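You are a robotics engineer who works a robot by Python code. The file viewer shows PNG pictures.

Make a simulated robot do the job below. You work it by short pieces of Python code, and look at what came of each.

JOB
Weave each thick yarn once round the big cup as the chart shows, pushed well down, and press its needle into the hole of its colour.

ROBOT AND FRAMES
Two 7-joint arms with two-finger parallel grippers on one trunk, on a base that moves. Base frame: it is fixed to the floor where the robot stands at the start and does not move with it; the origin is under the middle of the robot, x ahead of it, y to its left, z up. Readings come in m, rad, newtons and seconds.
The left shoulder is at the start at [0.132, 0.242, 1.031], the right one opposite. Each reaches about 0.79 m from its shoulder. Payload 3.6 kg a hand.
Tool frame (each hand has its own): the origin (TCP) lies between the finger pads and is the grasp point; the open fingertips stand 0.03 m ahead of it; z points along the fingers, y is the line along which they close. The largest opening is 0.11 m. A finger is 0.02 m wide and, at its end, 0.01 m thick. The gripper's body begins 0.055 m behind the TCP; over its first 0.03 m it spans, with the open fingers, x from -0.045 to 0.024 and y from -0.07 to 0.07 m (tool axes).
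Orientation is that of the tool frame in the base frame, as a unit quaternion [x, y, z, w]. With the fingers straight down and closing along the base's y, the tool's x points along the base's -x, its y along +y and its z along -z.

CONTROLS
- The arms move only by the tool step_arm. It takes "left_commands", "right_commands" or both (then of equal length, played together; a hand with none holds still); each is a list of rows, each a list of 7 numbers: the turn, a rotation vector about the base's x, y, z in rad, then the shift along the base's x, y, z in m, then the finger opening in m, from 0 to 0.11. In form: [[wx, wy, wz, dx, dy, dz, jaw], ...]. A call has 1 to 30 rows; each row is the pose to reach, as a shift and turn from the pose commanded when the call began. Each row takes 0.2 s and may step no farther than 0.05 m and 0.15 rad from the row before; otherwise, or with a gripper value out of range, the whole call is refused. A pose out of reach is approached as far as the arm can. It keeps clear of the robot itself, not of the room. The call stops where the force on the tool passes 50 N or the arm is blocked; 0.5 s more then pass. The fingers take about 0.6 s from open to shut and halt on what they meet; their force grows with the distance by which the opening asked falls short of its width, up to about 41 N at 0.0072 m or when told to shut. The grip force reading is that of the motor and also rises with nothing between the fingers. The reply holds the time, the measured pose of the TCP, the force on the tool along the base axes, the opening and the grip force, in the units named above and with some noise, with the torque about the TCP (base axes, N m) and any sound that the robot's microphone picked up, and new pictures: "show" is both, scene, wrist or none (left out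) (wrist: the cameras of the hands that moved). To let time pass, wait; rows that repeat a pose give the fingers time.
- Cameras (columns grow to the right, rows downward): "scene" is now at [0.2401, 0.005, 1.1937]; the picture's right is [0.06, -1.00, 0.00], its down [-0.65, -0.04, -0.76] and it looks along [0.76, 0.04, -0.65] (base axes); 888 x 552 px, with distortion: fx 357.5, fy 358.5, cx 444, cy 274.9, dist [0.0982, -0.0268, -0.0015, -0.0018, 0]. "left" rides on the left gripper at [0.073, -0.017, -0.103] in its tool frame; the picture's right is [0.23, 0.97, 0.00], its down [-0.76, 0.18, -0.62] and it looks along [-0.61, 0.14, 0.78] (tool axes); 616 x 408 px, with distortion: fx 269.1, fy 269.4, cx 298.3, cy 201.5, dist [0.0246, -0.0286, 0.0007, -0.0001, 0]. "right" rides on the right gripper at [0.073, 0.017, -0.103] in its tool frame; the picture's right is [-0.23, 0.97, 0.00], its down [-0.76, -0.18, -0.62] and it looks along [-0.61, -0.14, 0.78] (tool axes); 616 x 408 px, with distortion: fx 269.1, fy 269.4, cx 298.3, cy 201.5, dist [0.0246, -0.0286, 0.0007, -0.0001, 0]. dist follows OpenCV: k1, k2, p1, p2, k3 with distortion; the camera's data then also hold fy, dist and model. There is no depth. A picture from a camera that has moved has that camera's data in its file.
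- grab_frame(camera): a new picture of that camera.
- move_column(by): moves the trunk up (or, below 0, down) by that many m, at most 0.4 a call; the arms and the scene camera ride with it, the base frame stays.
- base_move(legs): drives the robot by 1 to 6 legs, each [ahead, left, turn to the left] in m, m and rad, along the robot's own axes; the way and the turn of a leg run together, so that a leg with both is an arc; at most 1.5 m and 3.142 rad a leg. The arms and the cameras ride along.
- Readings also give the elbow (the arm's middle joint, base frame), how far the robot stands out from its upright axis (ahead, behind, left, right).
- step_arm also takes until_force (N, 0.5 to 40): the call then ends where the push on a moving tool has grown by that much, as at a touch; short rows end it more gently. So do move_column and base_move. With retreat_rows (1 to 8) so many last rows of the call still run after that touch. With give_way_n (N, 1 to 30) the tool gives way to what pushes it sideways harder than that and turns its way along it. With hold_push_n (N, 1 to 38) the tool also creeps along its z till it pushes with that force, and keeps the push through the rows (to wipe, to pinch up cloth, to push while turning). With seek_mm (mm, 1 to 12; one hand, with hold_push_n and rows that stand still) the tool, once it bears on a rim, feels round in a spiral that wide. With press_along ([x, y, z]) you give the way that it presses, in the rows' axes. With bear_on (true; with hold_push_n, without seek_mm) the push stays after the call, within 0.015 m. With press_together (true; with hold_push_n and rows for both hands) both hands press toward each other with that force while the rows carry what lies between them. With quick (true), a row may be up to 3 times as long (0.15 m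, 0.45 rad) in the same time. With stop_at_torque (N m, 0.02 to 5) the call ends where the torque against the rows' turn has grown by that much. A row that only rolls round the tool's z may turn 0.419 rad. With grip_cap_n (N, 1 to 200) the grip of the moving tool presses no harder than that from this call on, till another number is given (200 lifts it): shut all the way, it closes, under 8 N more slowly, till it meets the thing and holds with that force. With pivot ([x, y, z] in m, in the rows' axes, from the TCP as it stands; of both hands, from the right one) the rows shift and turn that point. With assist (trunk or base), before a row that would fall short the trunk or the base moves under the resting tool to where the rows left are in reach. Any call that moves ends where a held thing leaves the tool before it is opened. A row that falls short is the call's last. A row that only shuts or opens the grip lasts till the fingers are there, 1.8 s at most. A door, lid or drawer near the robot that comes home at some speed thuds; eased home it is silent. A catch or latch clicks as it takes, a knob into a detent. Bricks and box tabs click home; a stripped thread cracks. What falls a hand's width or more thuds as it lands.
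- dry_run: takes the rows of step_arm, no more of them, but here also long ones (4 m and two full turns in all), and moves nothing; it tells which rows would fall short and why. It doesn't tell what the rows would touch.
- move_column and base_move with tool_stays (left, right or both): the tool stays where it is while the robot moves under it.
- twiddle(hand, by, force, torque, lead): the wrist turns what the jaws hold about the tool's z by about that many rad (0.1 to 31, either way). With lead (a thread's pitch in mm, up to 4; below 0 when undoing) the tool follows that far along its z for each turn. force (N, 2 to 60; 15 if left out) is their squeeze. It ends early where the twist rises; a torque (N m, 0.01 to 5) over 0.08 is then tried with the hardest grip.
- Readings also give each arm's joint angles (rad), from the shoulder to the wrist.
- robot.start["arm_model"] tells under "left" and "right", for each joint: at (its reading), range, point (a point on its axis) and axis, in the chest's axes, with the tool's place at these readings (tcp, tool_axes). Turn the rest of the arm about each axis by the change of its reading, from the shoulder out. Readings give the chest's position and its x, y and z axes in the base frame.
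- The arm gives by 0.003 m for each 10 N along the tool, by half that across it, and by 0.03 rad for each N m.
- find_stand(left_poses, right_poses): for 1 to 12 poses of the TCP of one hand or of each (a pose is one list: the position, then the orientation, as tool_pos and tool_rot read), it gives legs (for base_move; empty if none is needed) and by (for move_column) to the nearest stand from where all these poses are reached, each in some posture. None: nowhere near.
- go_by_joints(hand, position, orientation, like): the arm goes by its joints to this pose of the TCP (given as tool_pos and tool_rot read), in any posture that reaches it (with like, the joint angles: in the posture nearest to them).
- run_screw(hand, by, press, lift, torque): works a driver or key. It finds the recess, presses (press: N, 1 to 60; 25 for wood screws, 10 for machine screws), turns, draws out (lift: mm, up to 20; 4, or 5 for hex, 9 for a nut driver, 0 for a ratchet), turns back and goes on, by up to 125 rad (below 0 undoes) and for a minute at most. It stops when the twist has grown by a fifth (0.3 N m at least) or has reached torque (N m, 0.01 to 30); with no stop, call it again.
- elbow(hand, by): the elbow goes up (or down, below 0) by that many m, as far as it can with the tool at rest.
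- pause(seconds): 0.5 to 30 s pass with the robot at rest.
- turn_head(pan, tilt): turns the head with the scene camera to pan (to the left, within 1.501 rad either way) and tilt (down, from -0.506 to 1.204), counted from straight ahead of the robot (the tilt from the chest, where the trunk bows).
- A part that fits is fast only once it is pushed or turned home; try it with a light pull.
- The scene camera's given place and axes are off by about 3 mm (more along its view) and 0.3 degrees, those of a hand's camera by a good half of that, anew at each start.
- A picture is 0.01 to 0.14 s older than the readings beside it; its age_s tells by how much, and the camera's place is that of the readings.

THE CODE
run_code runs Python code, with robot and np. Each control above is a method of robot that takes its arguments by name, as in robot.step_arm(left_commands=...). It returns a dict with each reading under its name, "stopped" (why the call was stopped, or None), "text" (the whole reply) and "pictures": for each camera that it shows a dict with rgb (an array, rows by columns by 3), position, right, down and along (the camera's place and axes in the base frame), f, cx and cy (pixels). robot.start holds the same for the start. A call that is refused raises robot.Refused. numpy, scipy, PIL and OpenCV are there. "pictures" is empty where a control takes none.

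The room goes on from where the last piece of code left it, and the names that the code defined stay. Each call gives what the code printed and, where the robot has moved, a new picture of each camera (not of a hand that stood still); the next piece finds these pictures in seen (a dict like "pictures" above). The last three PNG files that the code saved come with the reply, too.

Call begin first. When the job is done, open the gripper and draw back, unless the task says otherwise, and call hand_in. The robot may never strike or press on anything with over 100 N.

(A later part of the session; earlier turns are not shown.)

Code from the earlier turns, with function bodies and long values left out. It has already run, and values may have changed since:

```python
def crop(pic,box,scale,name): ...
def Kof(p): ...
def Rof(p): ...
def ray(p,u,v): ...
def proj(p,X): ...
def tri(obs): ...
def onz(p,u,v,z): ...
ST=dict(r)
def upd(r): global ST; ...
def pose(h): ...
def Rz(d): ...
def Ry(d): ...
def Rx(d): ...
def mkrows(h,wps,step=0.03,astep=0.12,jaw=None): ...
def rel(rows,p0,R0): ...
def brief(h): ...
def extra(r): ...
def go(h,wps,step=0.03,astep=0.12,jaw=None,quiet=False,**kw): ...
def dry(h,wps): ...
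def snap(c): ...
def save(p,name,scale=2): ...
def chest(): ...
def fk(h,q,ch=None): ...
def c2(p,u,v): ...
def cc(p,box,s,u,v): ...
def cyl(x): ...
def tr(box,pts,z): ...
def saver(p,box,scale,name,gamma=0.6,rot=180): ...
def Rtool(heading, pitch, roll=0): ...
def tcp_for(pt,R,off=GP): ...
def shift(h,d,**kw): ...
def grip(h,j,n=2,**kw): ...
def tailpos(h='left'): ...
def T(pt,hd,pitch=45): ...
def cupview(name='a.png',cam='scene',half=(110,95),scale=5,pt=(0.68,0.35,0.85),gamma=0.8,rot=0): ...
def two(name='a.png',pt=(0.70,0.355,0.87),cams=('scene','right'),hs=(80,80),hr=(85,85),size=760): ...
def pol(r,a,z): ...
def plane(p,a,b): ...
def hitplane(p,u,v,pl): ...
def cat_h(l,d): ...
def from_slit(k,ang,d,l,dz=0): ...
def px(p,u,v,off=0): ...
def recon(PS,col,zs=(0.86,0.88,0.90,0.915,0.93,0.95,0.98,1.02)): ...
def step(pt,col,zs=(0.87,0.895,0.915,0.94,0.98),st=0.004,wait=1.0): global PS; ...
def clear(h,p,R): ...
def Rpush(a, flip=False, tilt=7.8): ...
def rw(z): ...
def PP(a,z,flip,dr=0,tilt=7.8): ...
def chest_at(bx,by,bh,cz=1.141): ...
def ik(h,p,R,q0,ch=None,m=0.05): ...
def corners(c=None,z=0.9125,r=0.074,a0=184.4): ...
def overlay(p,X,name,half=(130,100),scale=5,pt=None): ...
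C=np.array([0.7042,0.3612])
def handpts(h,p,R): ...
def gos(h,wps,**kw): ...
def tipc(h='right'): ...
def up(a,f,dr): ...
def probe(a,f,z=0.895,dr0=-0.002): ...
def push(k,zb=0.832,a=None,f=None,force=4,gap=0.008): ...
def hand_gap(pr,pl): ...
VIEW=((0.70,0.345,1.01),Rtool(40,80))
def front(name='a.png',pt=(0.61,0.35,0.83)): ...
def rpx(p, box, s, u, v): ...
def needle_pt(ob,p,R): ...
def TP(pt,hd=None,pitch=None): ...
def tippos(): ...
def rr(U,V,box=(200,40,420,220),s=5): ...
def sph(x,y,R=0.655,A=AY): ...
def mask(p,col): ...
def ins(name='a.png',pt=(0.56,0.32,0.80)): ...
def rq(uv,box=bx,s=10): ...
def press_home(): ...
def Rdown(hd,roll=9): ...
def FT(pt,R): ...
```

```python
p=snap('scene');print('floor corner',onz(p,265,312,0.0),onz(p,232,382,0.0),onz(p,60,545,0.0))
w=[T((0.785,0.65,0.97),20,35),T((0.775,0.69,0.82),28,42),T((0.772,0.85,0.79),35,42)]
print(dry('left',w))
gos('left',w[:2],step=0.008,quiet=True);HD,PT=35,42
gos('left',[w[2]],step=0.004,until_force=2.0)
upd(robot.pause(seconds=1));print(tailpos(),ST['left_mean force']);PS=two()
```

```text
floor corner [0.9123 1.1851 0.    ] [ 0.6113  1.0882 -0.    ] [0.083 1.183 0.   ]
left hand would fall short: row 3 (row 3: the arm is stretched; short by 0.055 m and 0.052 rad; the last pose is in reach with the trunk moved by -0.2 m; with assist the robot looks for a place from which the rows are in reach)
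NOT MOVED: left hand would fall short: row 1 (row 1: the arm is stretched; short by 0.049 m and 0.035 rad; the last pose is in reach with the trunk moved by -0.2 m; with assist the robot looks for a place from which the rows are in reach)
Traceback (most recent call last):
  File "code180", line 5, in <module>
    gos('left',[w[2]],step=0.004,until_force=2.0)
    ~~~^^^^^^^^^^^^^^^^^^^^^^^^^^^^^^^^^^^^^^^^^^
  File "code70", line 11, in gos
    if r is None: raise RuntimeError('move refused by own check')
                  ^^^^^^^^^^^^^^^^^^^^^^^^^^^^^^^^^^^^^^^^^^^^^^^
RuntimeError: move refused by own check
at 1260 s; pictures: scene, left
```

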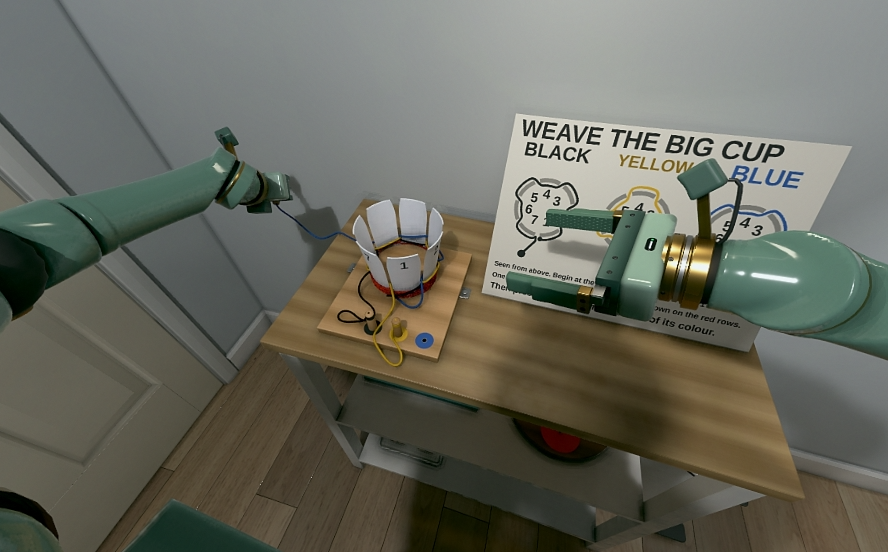

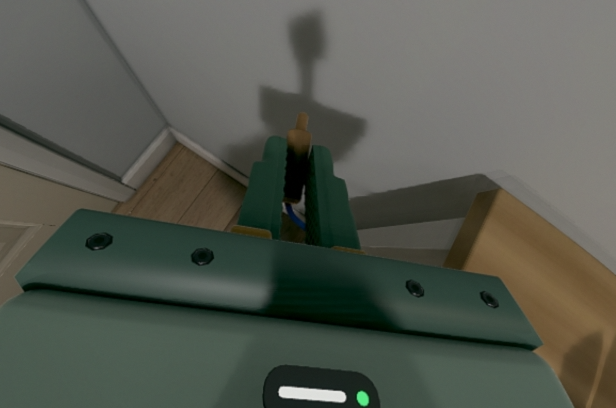

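```python
for tg in [(0.70,0.84,0.80),(0.68,0.84,0.80),(0.66,0.84,0.80)]:
    t=dry('left',[T((0.72,0.70,0.81),HD,PT),T(tg,HD,PT)]);print(tg,t[:120])
    if 'every row' in t: break
gos('left',[T((0.72,0.70,0.81),HD,PT)],step=0.006,quiet=True)
gos('left',[T(tg,HD,PT)],step=0.004,until_force=2.0)
upd(robot.pause(seconds=1));print(tailpos(),ST['left_mean force']);PS=two()
```

```text
(0.7, 0.84, 0.8) every row is in reach
["stopped in row 30 (left hand): the force on the tool changed by as much as was asked; the commanded pose now lies on the row's line, as far along as the tool got"]
left: p=[0.7063 0.8177 0.8237] q=[ 0.872  0.275  0.387 -0.121] F=[0.8, -1.7, -0.9] M=[-0.08, 0.01, -0.01] open=0.0127 gf=41.1 J=[1.0, 1.155, -1.103, 0.906, -2.313, 0.527, 0.557] stop=stopped in row 30 (left hand): the force on the tool changed by as much as was asked; the commanded pose now lies on the row's line, as far along as the tool got
[0.7031 0.8154 0.8011] [0.13, -1.54, 0.08]
at 1271 s; pictures: scene, left, a.png
```

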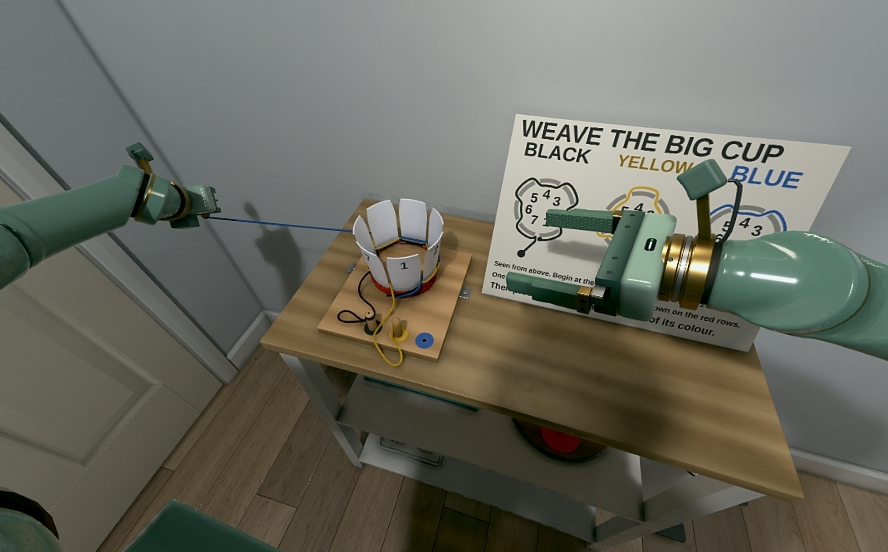

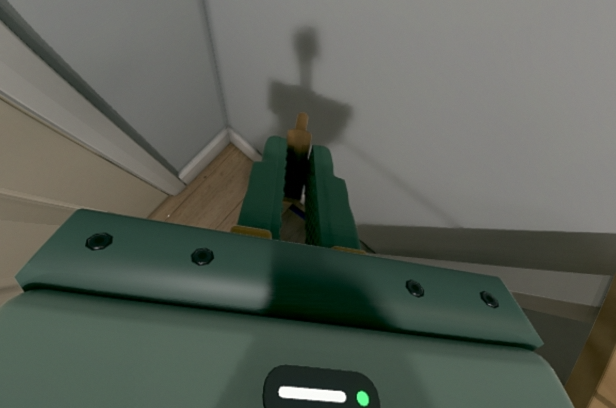

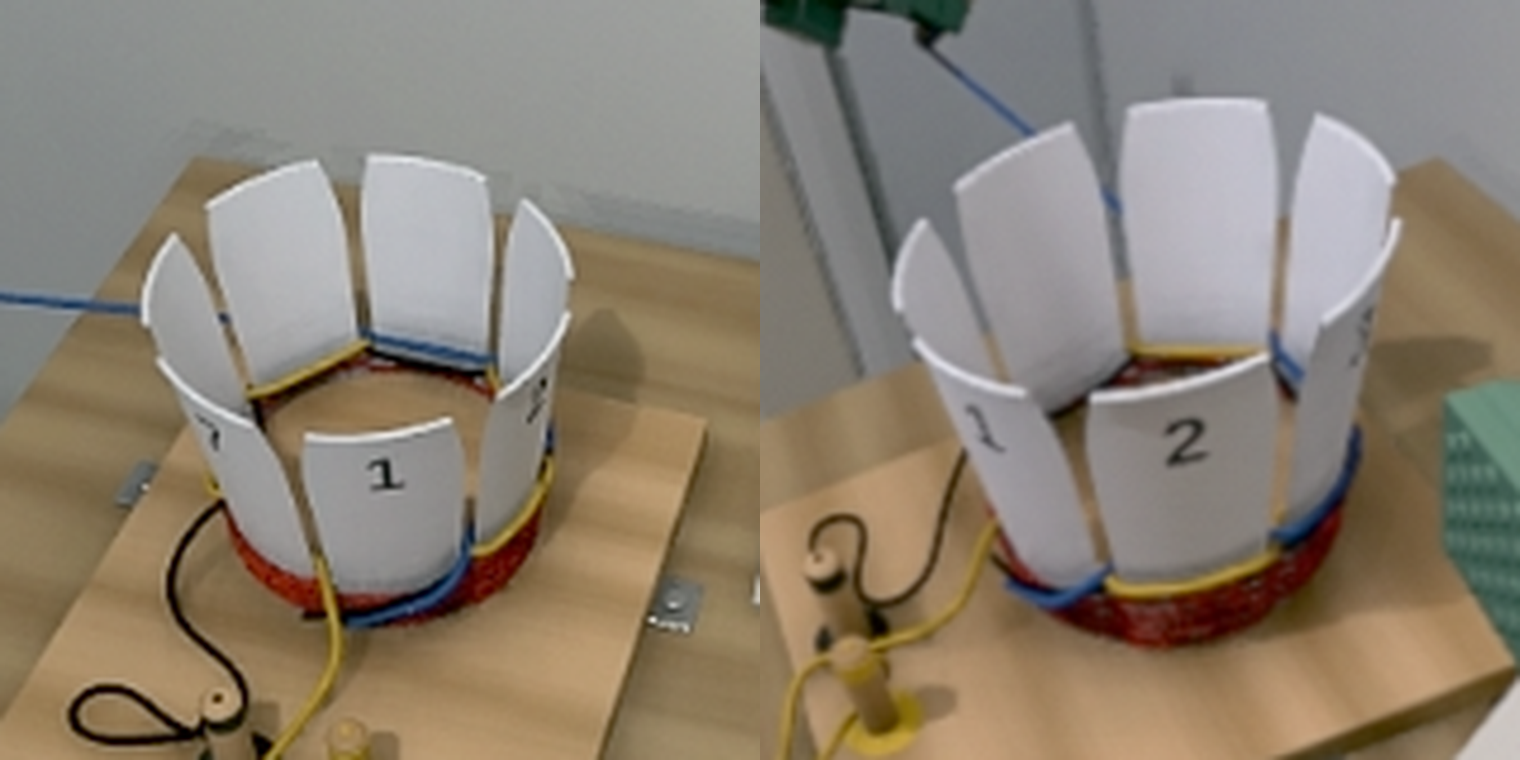

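```python
w=[T((0.715,0.73,0.88),25,42),T((0.725,0.63,1.06),5,35),T((0.71,0.54,1.17),-12,25)]
print(dry('left',w))
gos('left',w,step=0.007,quiet=True);HD,PT=-18,22
step((0.688,0.487,1.195),'B',zs=(0.895,0.915,0.93,0.945,0.98))
```

```text
every row is in reach
tail [0.6865 0.4884 1.195 ] F [-0.4, 0.1, 0.3] J [1.47, 1.438, -0.775, 1.99, -1.984, 1.068, 0.01]
0.895 [0.7277 0.4657] [ 0.107 77.326] 0.78
0.915 [0.7202 0.4642] [ 0.104 81.17 ] 0.95
0.93 [0.7157 0.4672] [ 0.107 83.808] 0.89
0.945 [0.7127 0.4687] [ 0.108 85.479] 1.0
0.98 [0.7067 0.4702] [ 0.109 88.686] 0.87
at 1291 s; pictures: scene, left, a.png
```

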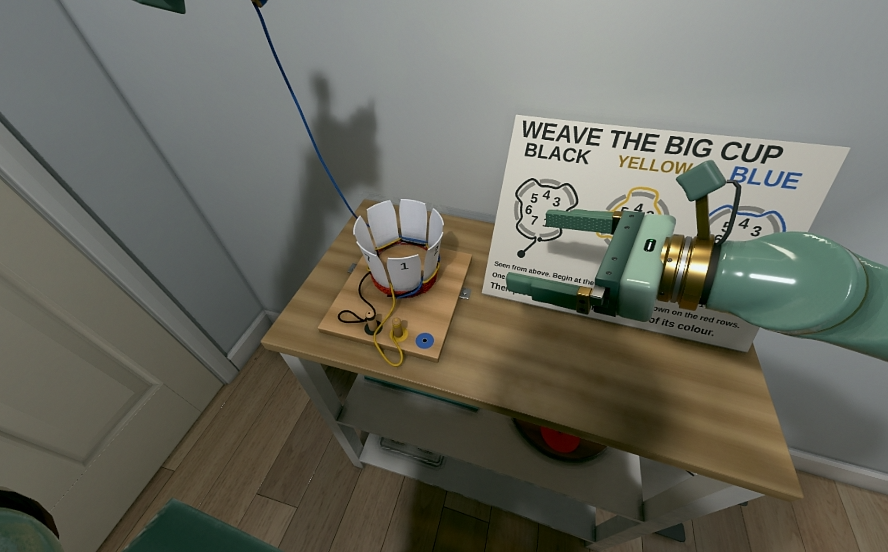

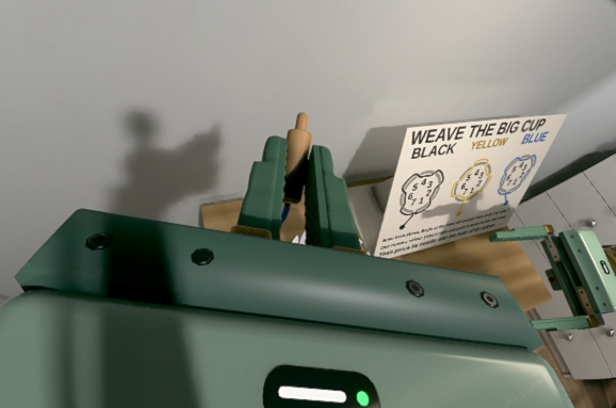

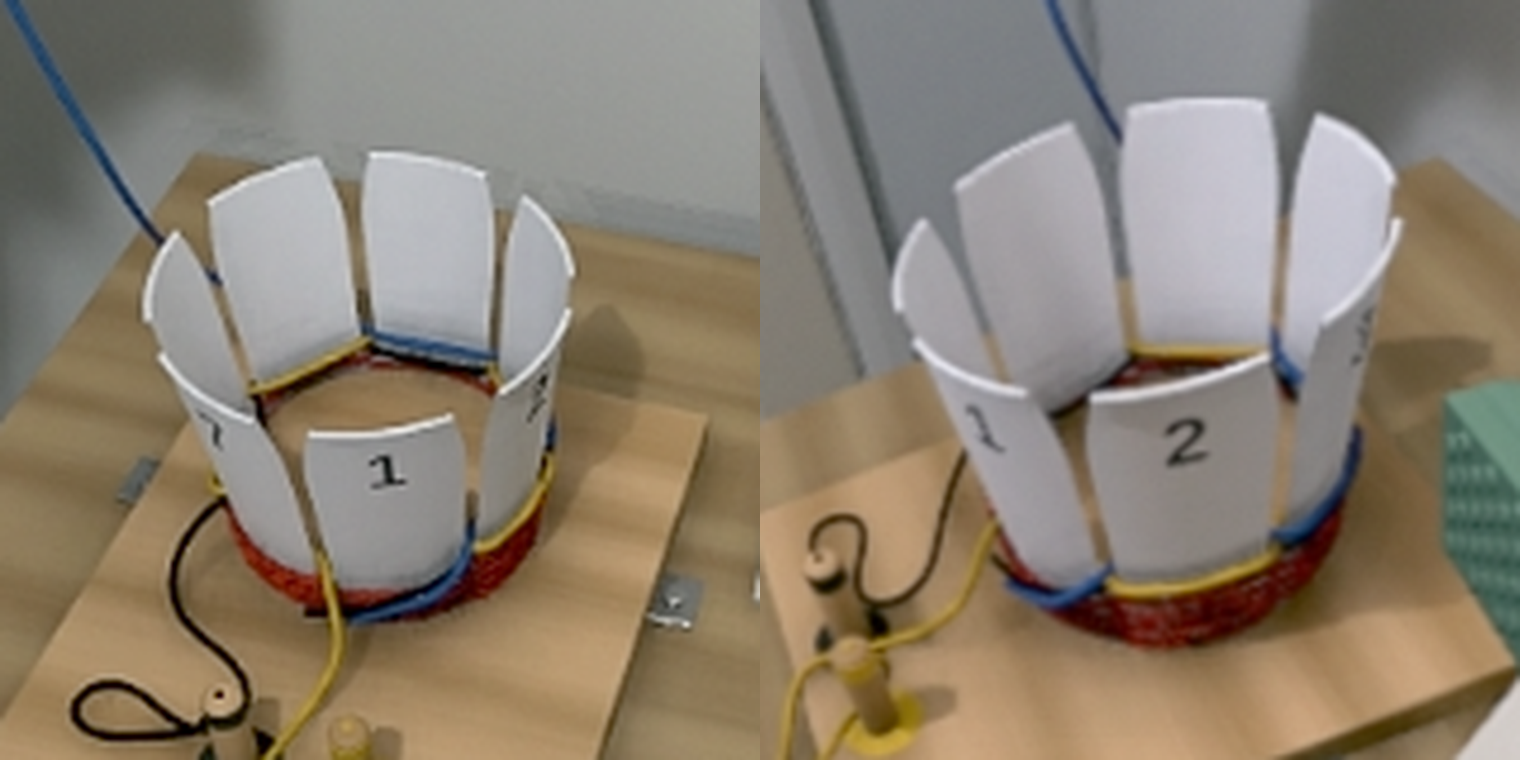

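```python
HD,PT=-25,28
step((0.683,0.43,1.197),'B',zs=(0.895,0.915,0.93,0.945,0.98))
```

```text
tail [0.6831 0.4307 1.1981] F [-1.0, 0.0, 0.3] J [1.562, 1.283, -0.789, 1.998, -2.032, 1.283, -0.049]
0.895 [0.5912 0.2932] [  0.132 211.038] 0.75
0.915 [0.7157 0.4372] [ 0.077 81.396] 0.9
0.93 [0.7127 0.4342] [ 0.073 83.358] 0.96
0.945 [0.7097 0.4342] [ 0.073 85.691] 0.99
0.98 [0.7037 0.4357] [ 0.075 90.385] 1.0
at 1295 s; pictures: scene, left, a.png
```

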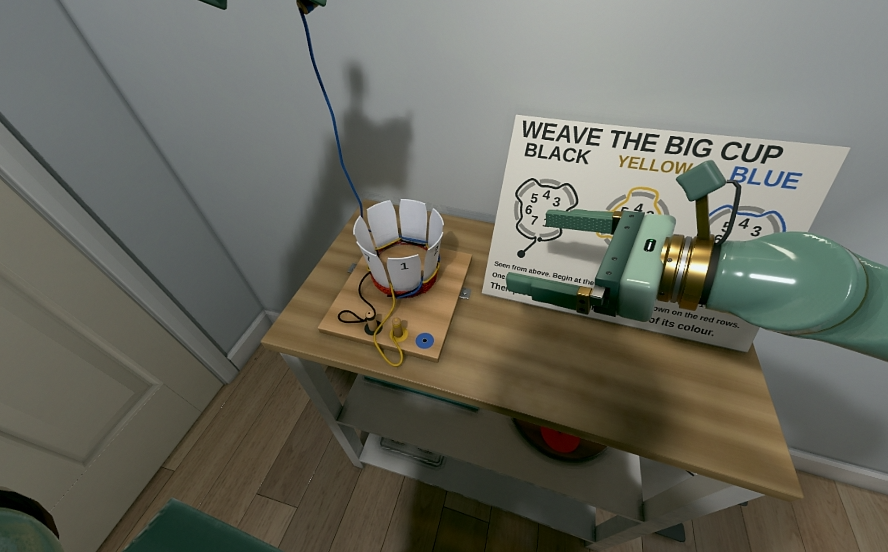

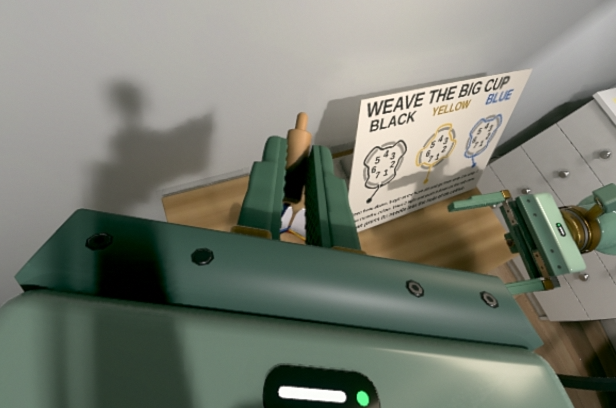

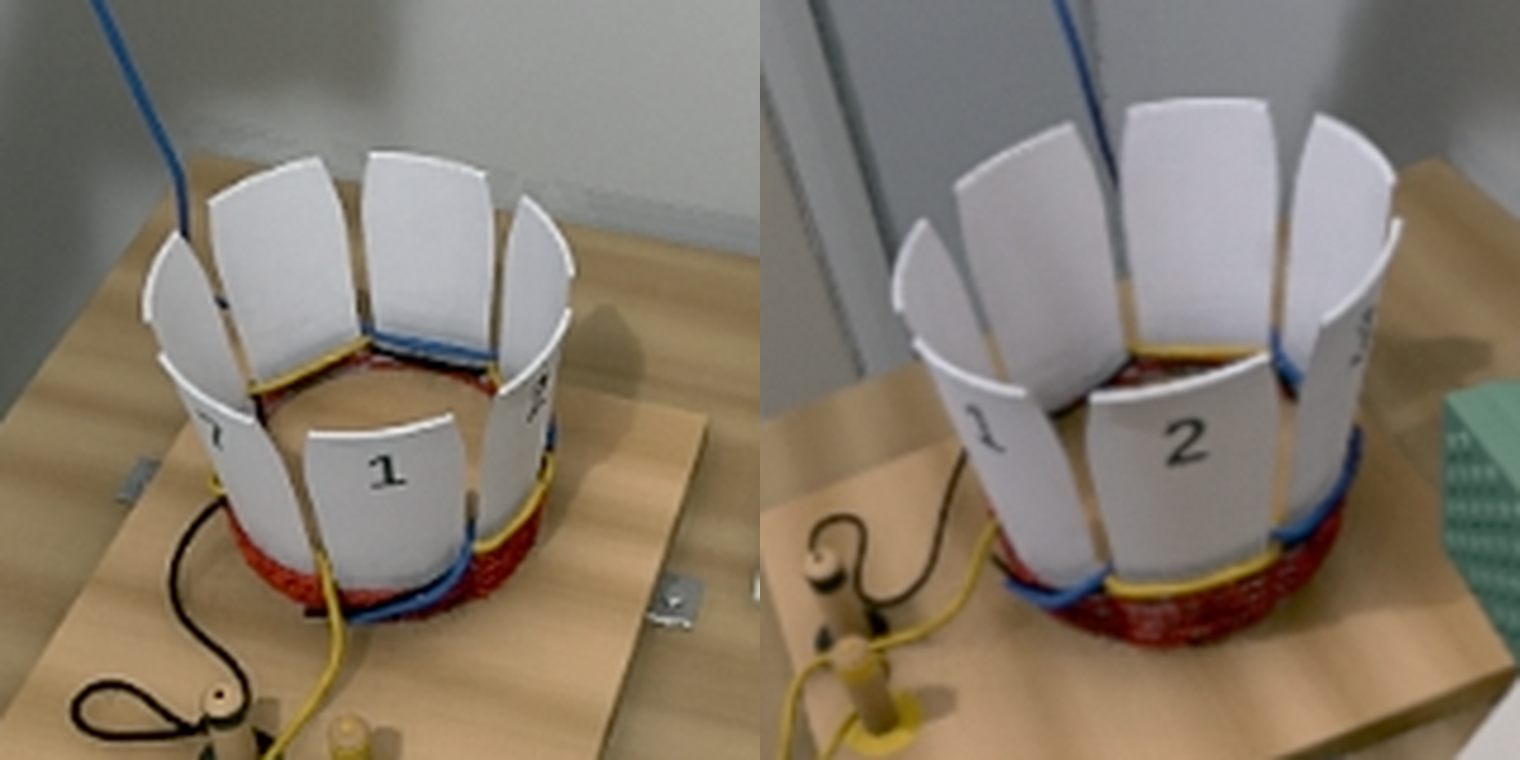

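```python
HD,PT=-35,32
step((0.67,0.365,1.195),'B',zs=(0.895,0.915,0.93,0.945,0.98));step((0.635,0.365,1.16),'B',zs=(0.895,0.915,0.93,0.945,0.98))
```

```text
tail [0.671  0.3642 1.1942] F [0.6, 0.0, 0.6] J [1.635, 1.141, -0.826, 2.009, -2.007, 1.414, -0.126]
0.895 [0.5912 0.2932] [  0.132 211.038] 0.68
0.915 [0.6017 0.2797] [  0.131 218.489] 0.66
0.93 [0.6977 0.3922] [  0.032 101.842] 0.56
0.945 [0.6947 0.3907] [  0.031 107.85 ] 0.91
0.98 [0.6902 0.3892] [  0.031 116.565] 1.0
tail [0.6357 0.3652 1.1598] F [-0.8, 0.3, -0.4] J [1.51, 1.281, -0.782, 2.192, -1.972, 1.295, -0.021]
0.895 [0.6722 0.3862] [  0.041 142.001] 0.98
0.915 [0.6797 0.3442] [  0.03  214.756] 0.89
0.93 [0.6647 0.3307] [  0.05  217.674] 0.98
0.945 [0.6617 0.3832] [  0.048 152.632] 1.0
0.98 [0.6587 0.3817] [  0.05  155.746] 1.0
at 1305 s; pictures: scene, left, a.png
```

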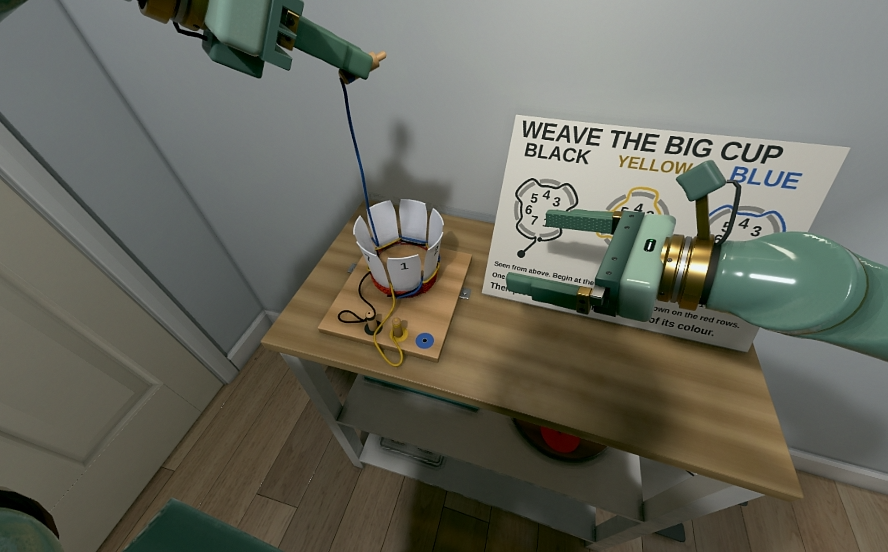

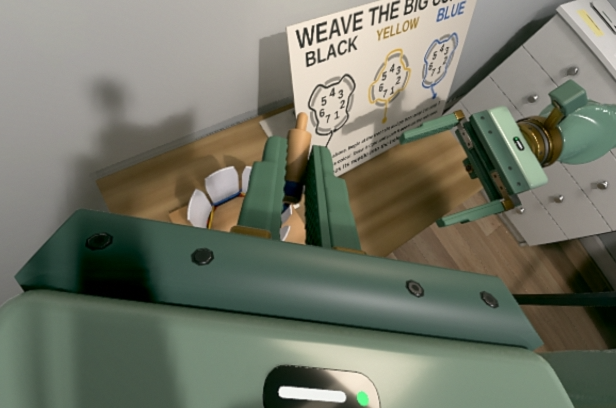

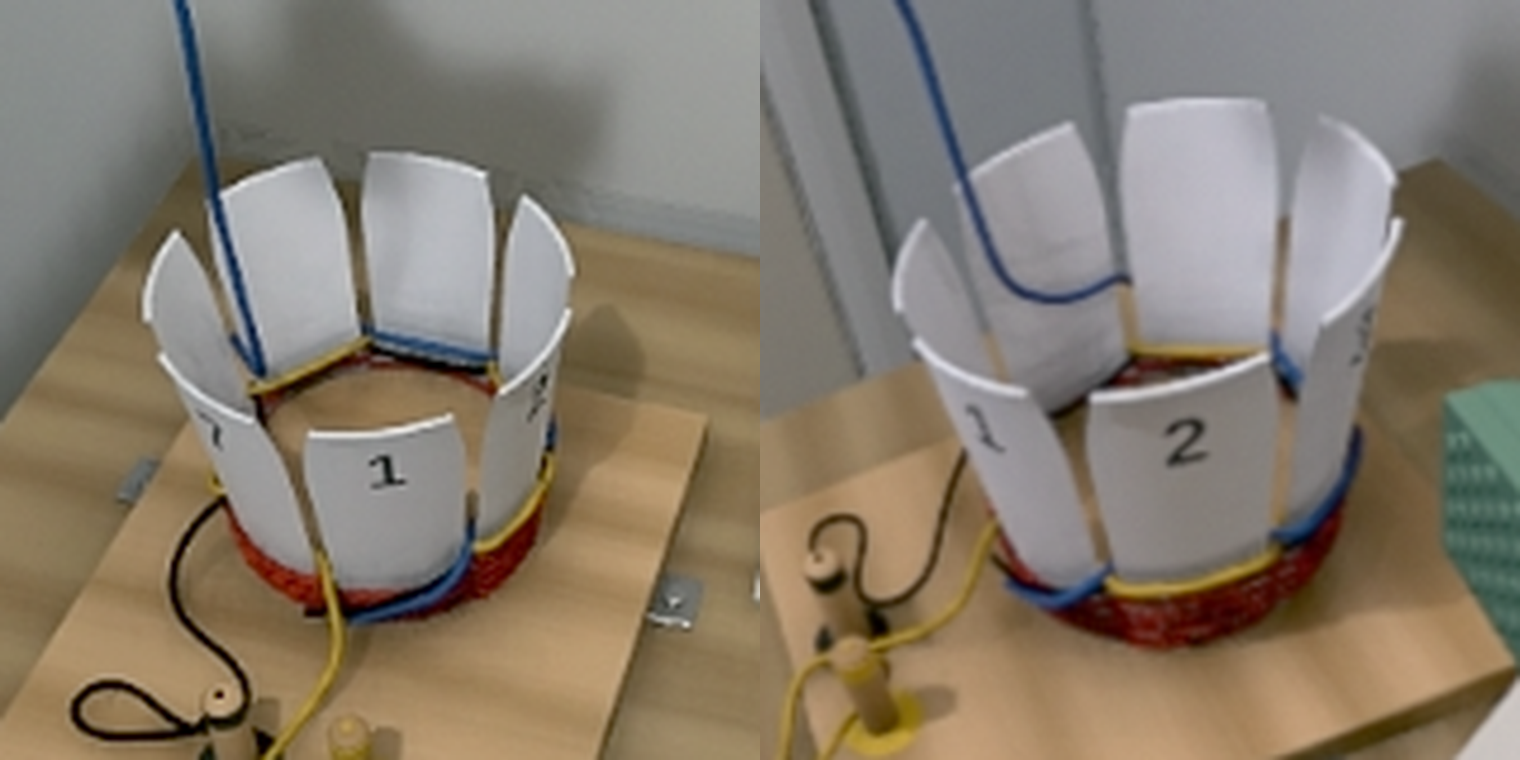

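```python
HD,PT=-40,38
step((0.625,0.425,1.165),'B',zs=(0.895,0.915,0.93,0.945,0.98))
```

```text
tail [0.6242 0.425  1.1638] F [-0.3, 0.7, -0.2] J [1.506, 1.388, -0.749, 2.037, -1.728, 1.407, -0.403]
0.895 [0.6722 0.3997] [  0.05  129.732] 0.97
0.915 [0.6812 0.3517] [  0.025 202.443] 1.0
0.93 [0.6662 0.3412] [  0.043 207.759] 1.0
0.945 [0.6512 0.4177] [  0.077 133.169] 0.98
0.98 [0.6497 0.4207] [  0.081 132.489] 1.0
at 1309 s; pictures: scene, left, a.png
```

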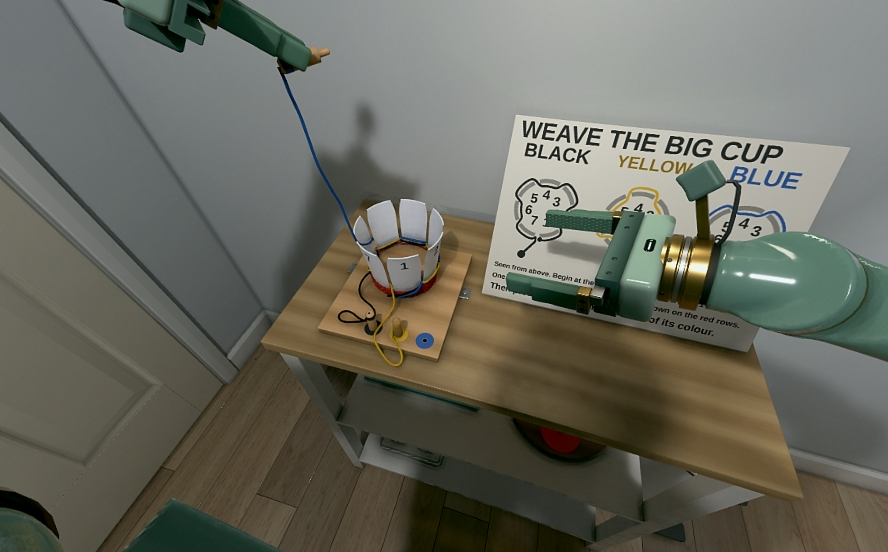

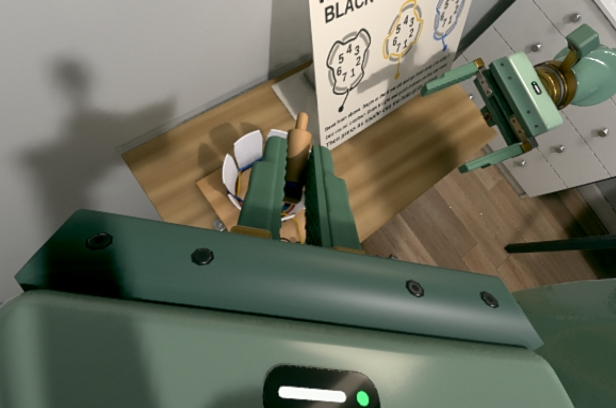

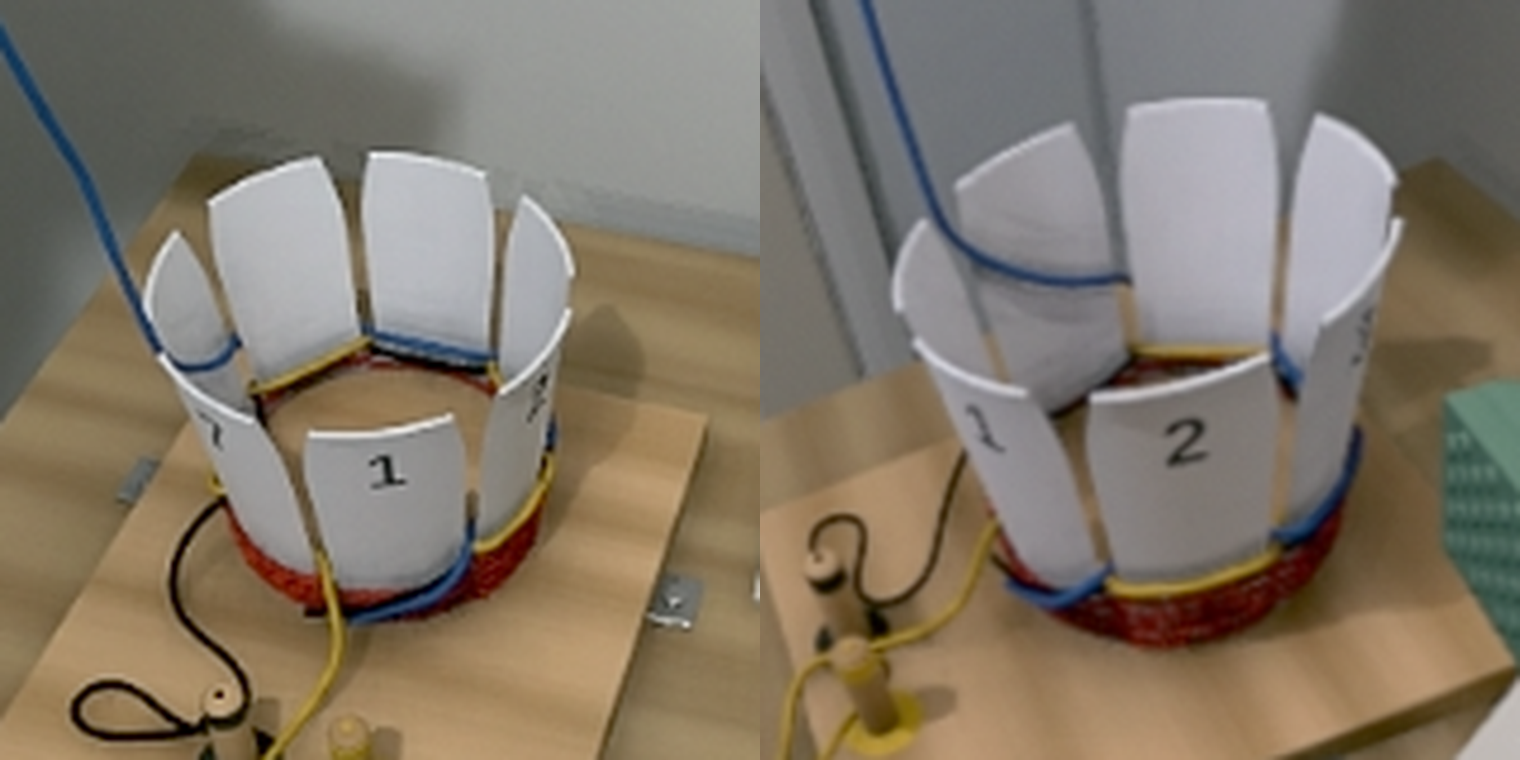

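```python
HD,PT=-45,48
step((0.585,0.475,1.12),'B',zs=(0.895,0.915,0.93))
for hd_,pt_ in [(-50,72),(-60,75),(-40,75)]:
    w=[T((0.54,0.52,1.02),-48,60),T((0.50,0.55,0.88),hd_,pt_),T((0.47,0.56,0.83),hd_,pt_),T((0.39,0.61,0.81),hd_,pt_)]
    print(hd_,pt_,dry('left',w)[:160])
```

```text
tail [0.5855 0.474  1.1205] F [-0.6, -0.2, -0.1] J [1.442, 1.532, -0.784, 2.007, -1.632, 1.552, -0.71]
0.895 [0.6347 0.4327] [  0.1   134.187] 0.99
0.915 [0.6302 0.4417] [  0.109 132.591] 0.99
0.93 [0.6272 0.4447] [  0.114 132.681] 1.0
-50 72 every row is in reach
-60 75 every row is in reach
-40 75 every row is in reach
at 1315 s; pictures: scene, left, a.png
```

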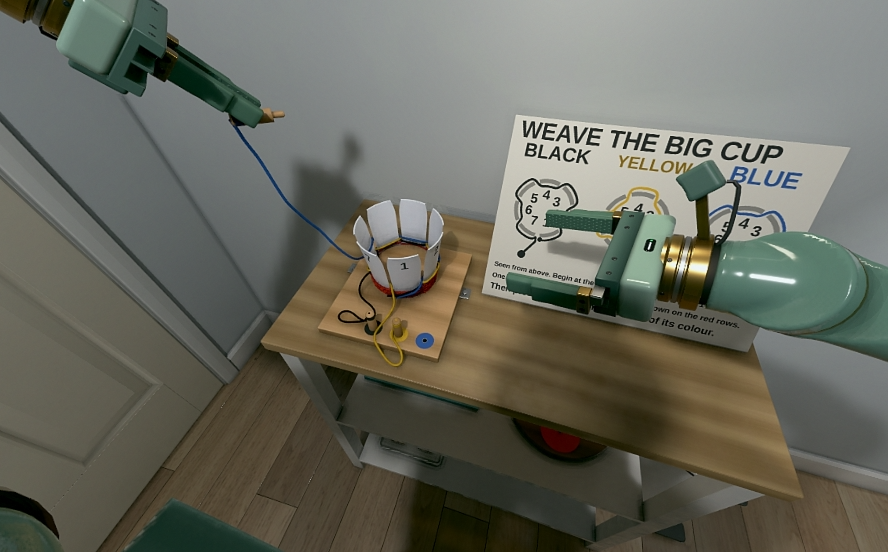

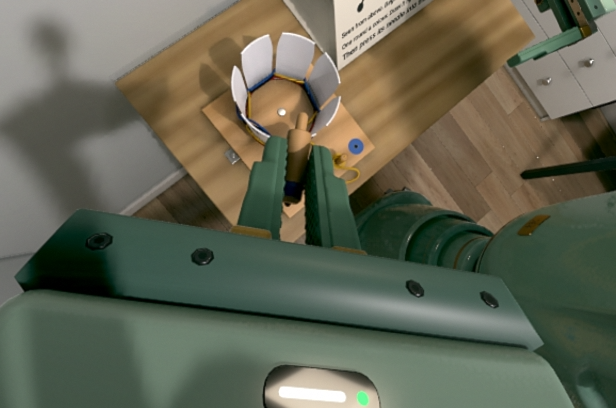

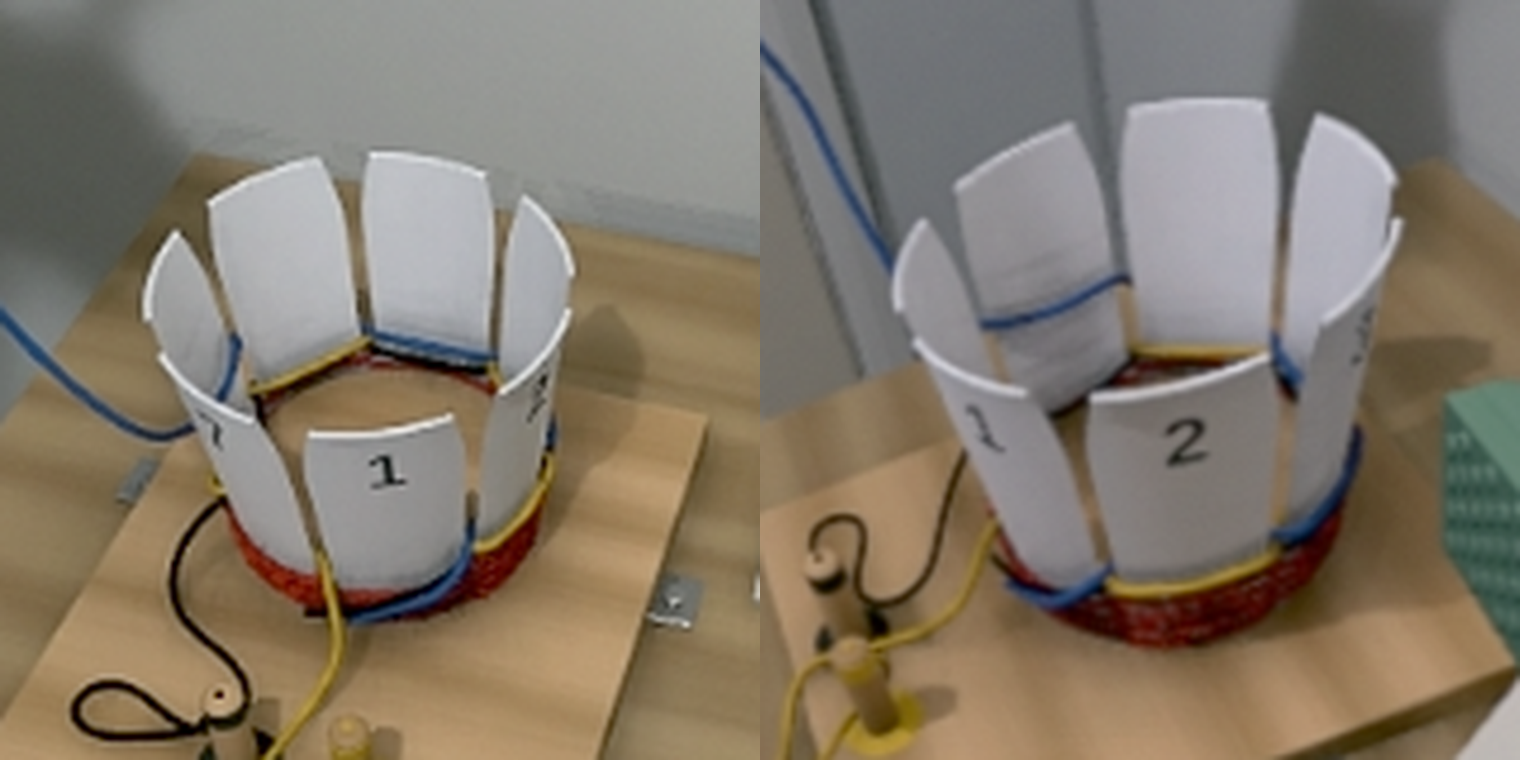

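```python
HD,PT=-55,73
gos('left',[T((0.54,0.52,1.02),-48,60),T((0.50,0.55,0.88),HD,PT),T((0.47,0.555,0.83),HD,PT)],step=0.007,quiet=True)
gos('left',[T((0.385,0.605,0.805),HD,PT)],step=0.004,until_force=2.5)
upd(robot.pause(seconds=1));print(tailpos(),ST['left_mean force']);PS=two()
```

```text
["stopped in row 17 (left hand): the force on the tool changed by as much as was asked; the commanded pose now lies on the row's line, as far along as the tool got"]
left: p=[0.4295 0.573  0.8326] q=[ 0.878 -0.455  0.133  0.069] F=[0.9, -1.4, -0.7] M=[-0.03, -0.02, -0.03] open=0.0127 gf=40.6 J=[1.051, 1.892, -1.534, 2.131, -1.677, 0.817, -1.063] stop=stopped in row 17 (left hand): the force on the tool changed by as much as was asked; the commanded pose now lies on the row's line, as far along as the tool got
[0.4209 0.5851 0.8151] [1.48, -1.15, 0.13]
at 1332 s; pictures: scene, left, a.png
```

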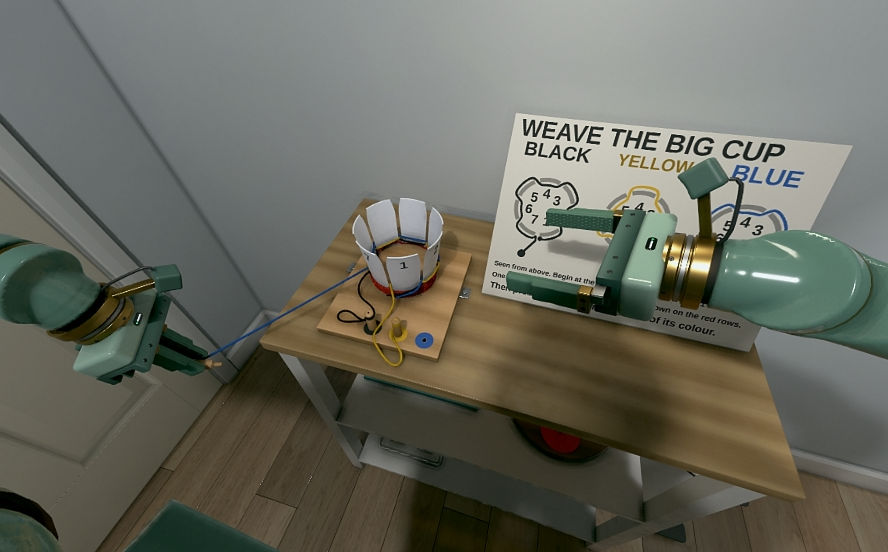

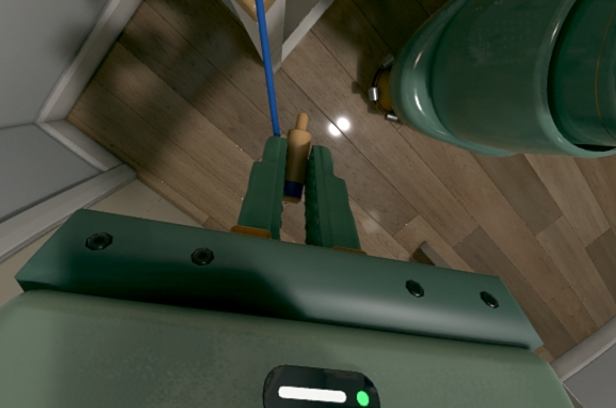

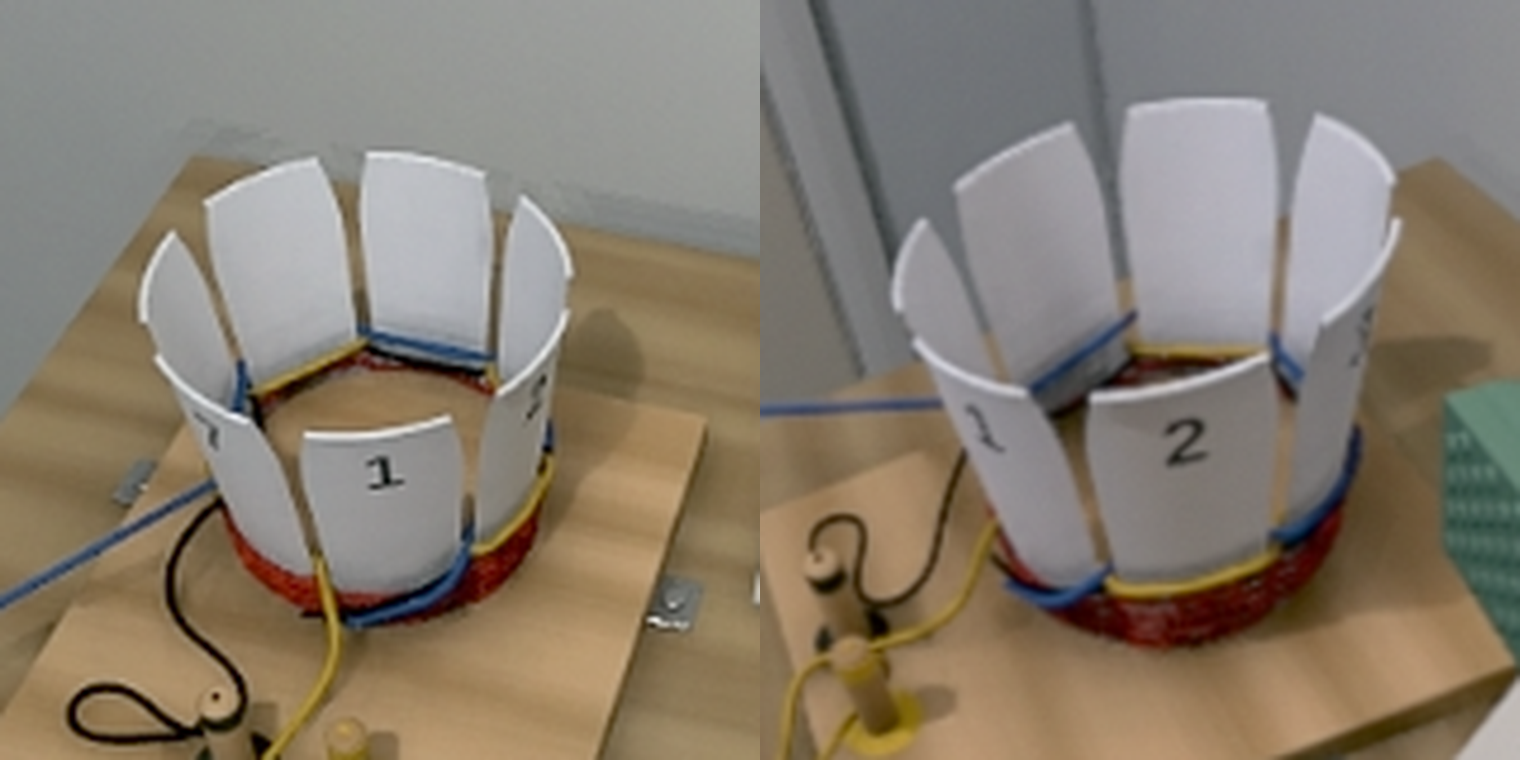

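```python
gos('left',[T((0.48,0.56,0.865),-50,72)],step=0.006,quiet=True)
gos('right',[((0.60,-0.05,1.05),Rtool(80,25)),((0.56,-0.18,1.09),Rtool(55,45))],step=0.03,quiet=True)
r=robot.base_move(legs=[[-0.006,0.118,0]],tool_stays='left');upd(r);print(extra(r),ST['robot x, y, heading'],tailpos(),brief('left'))
if not r['stopped']:
    r=robot.base_move(legs=[[0,0,0.26],[0.041,0.145,0]],tool_stays='left');upd(r);print(extra(r),ST['robot x, y, heading'],tailpos(),brief('left'))
r=robot.turn_head(pan=-0.2,tilt=0.9);upd(r)
HD,PT=-50,65
gos('left',[T((0.455,0.57,0.845),HD,PT)],step=0.006,quiet=True)
gos('right',[((0.66,0.30,1.06),Rtool(55,65)),VIEW],step=0.02)
pr=snap('right');u,v=proj(pr,(C[0],C[1],0.85))[0].astype(int);crop(pr,(u-130,v-110,u+130,v+110),4,'a.png')
```

```text
[] [0.1363, 0.2291, -0.002] [0.4806 0.5606 0.8646] left: p=[0.49   0.5494 0.8823] q=[ 0.895 -0.418  0.143  0.067] F=[0.0, 1.1, 0.3] M=[-0.03, -0.02, -0.02] open=0.0127 gf=40.8 J=[1.065, 1.58, -1.223, 2.391, -2.136, 1.197, -0.365] stop=None
[] [0.1351, 0.382, 0.256] [0.4797 0.5626 0.8658] left: p=[0.4891 0.5514 0.8835] q=[ 0.895 -0.418  0.142  0.067] F=[-0.4, 0.3, 0.0] M=[0.0, 0.01, -0.01] open=0.0127 gf=41.0 J=[1.26, 0.661, -1.356, 2.267, -2.588, 1.738, -0.136] stop=None
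right: p=[0.6995 0.3448 1.0108] q=[ 0.936  0.341  0.081 -0.029] F=[0.5, -0.3, -0.5] M=[-0.03, -0.01, -0.01] open=0.1101 gf=0.0 J=[1.906, 0.728, -1.609, 1.768, -2.094, 1.772, 0.054] stop=None
at 1356 s; pictures: scene, right, left, a.png
```

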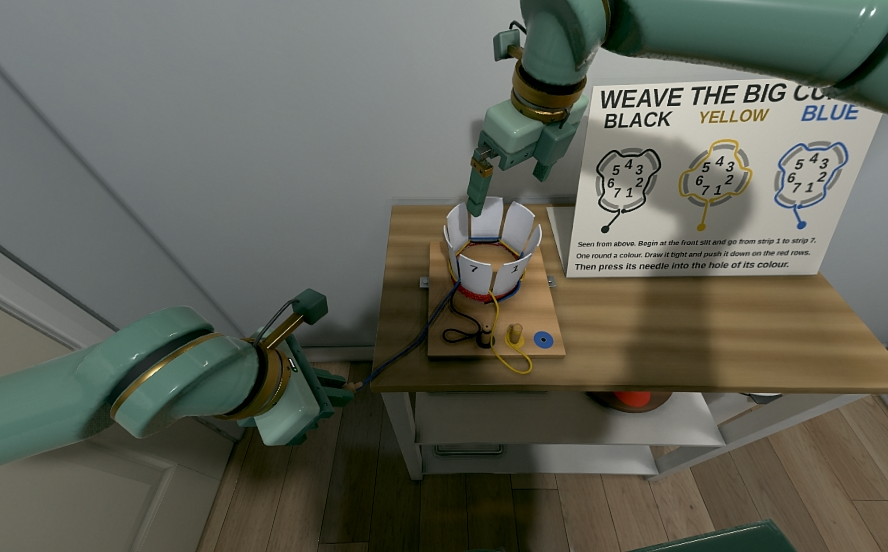

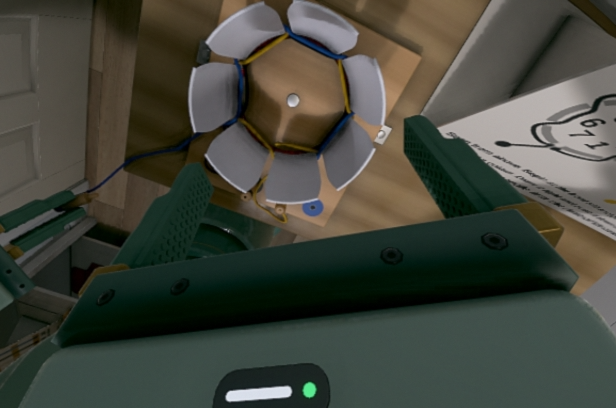

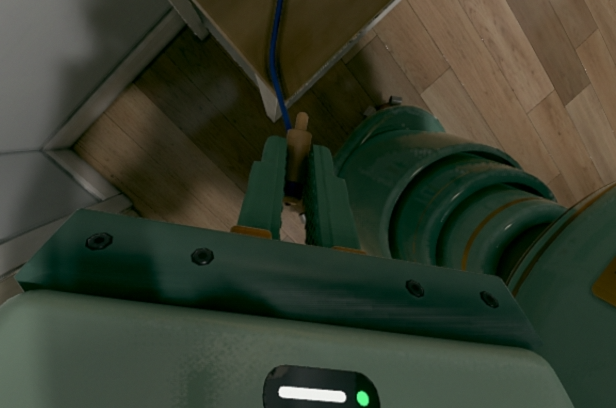

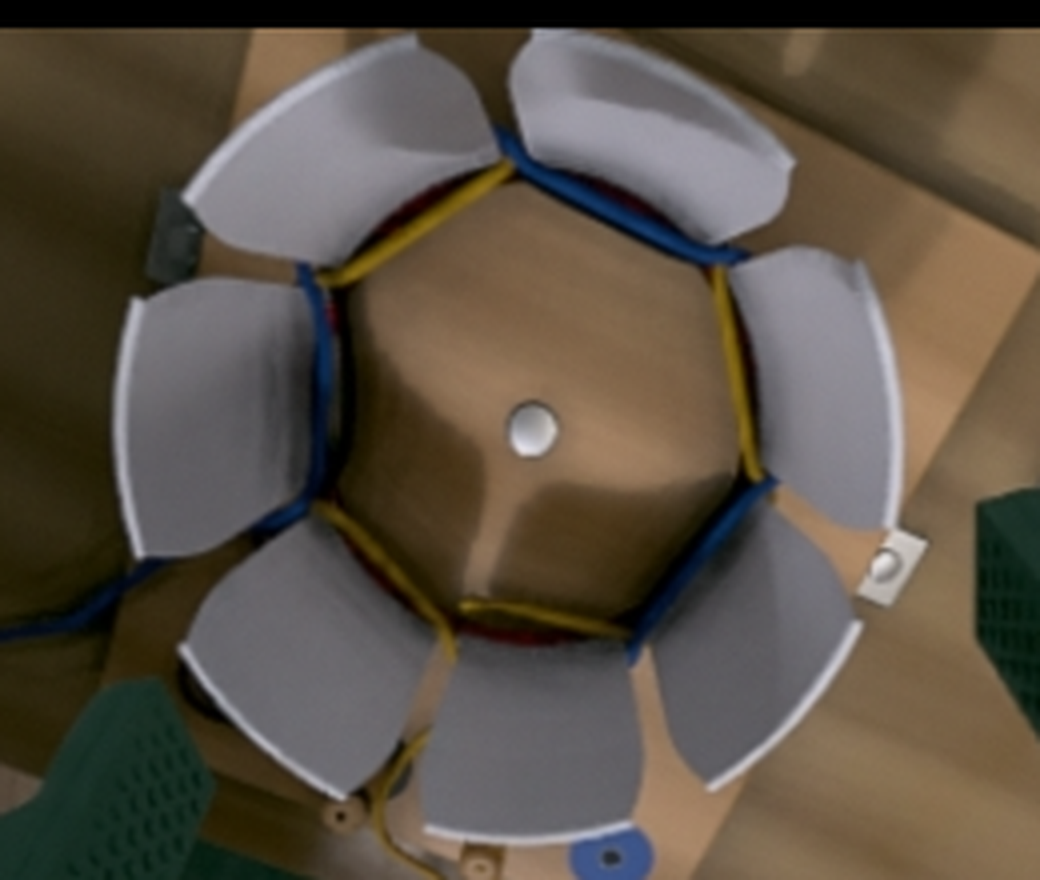

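```python
gos('right',[((0.68,0.34,0.99),Rtool(0,88))],step=0.02,jaw=0.018,quiet=True)
push(1,zb=0.834)
gos('right',[((0.70,0.31,0.975),Rtool(-5,88))],step=0.02,quiet=True)
push(2,zb=0.834);push(3,zb=0.834);push(4,zb=0.834)
ps=cupview('a.png')
```

```text
1 down to [ -0.004  235.9579   0.8365] [0.3, -0.1, 2.1] True
2 down to [ -0.0059 288.8672   0.8363] [0.4, -0.1, 0.9] True
3 down to [ -0.0028 338.8952   0.8363] [-0.4, 0.1, 1.9] True
4 down to [-0.003  30.917   0.8367] [0.4, 0.6, 1.3] True
at 1409 s; pictures: scene, right, a.png
```

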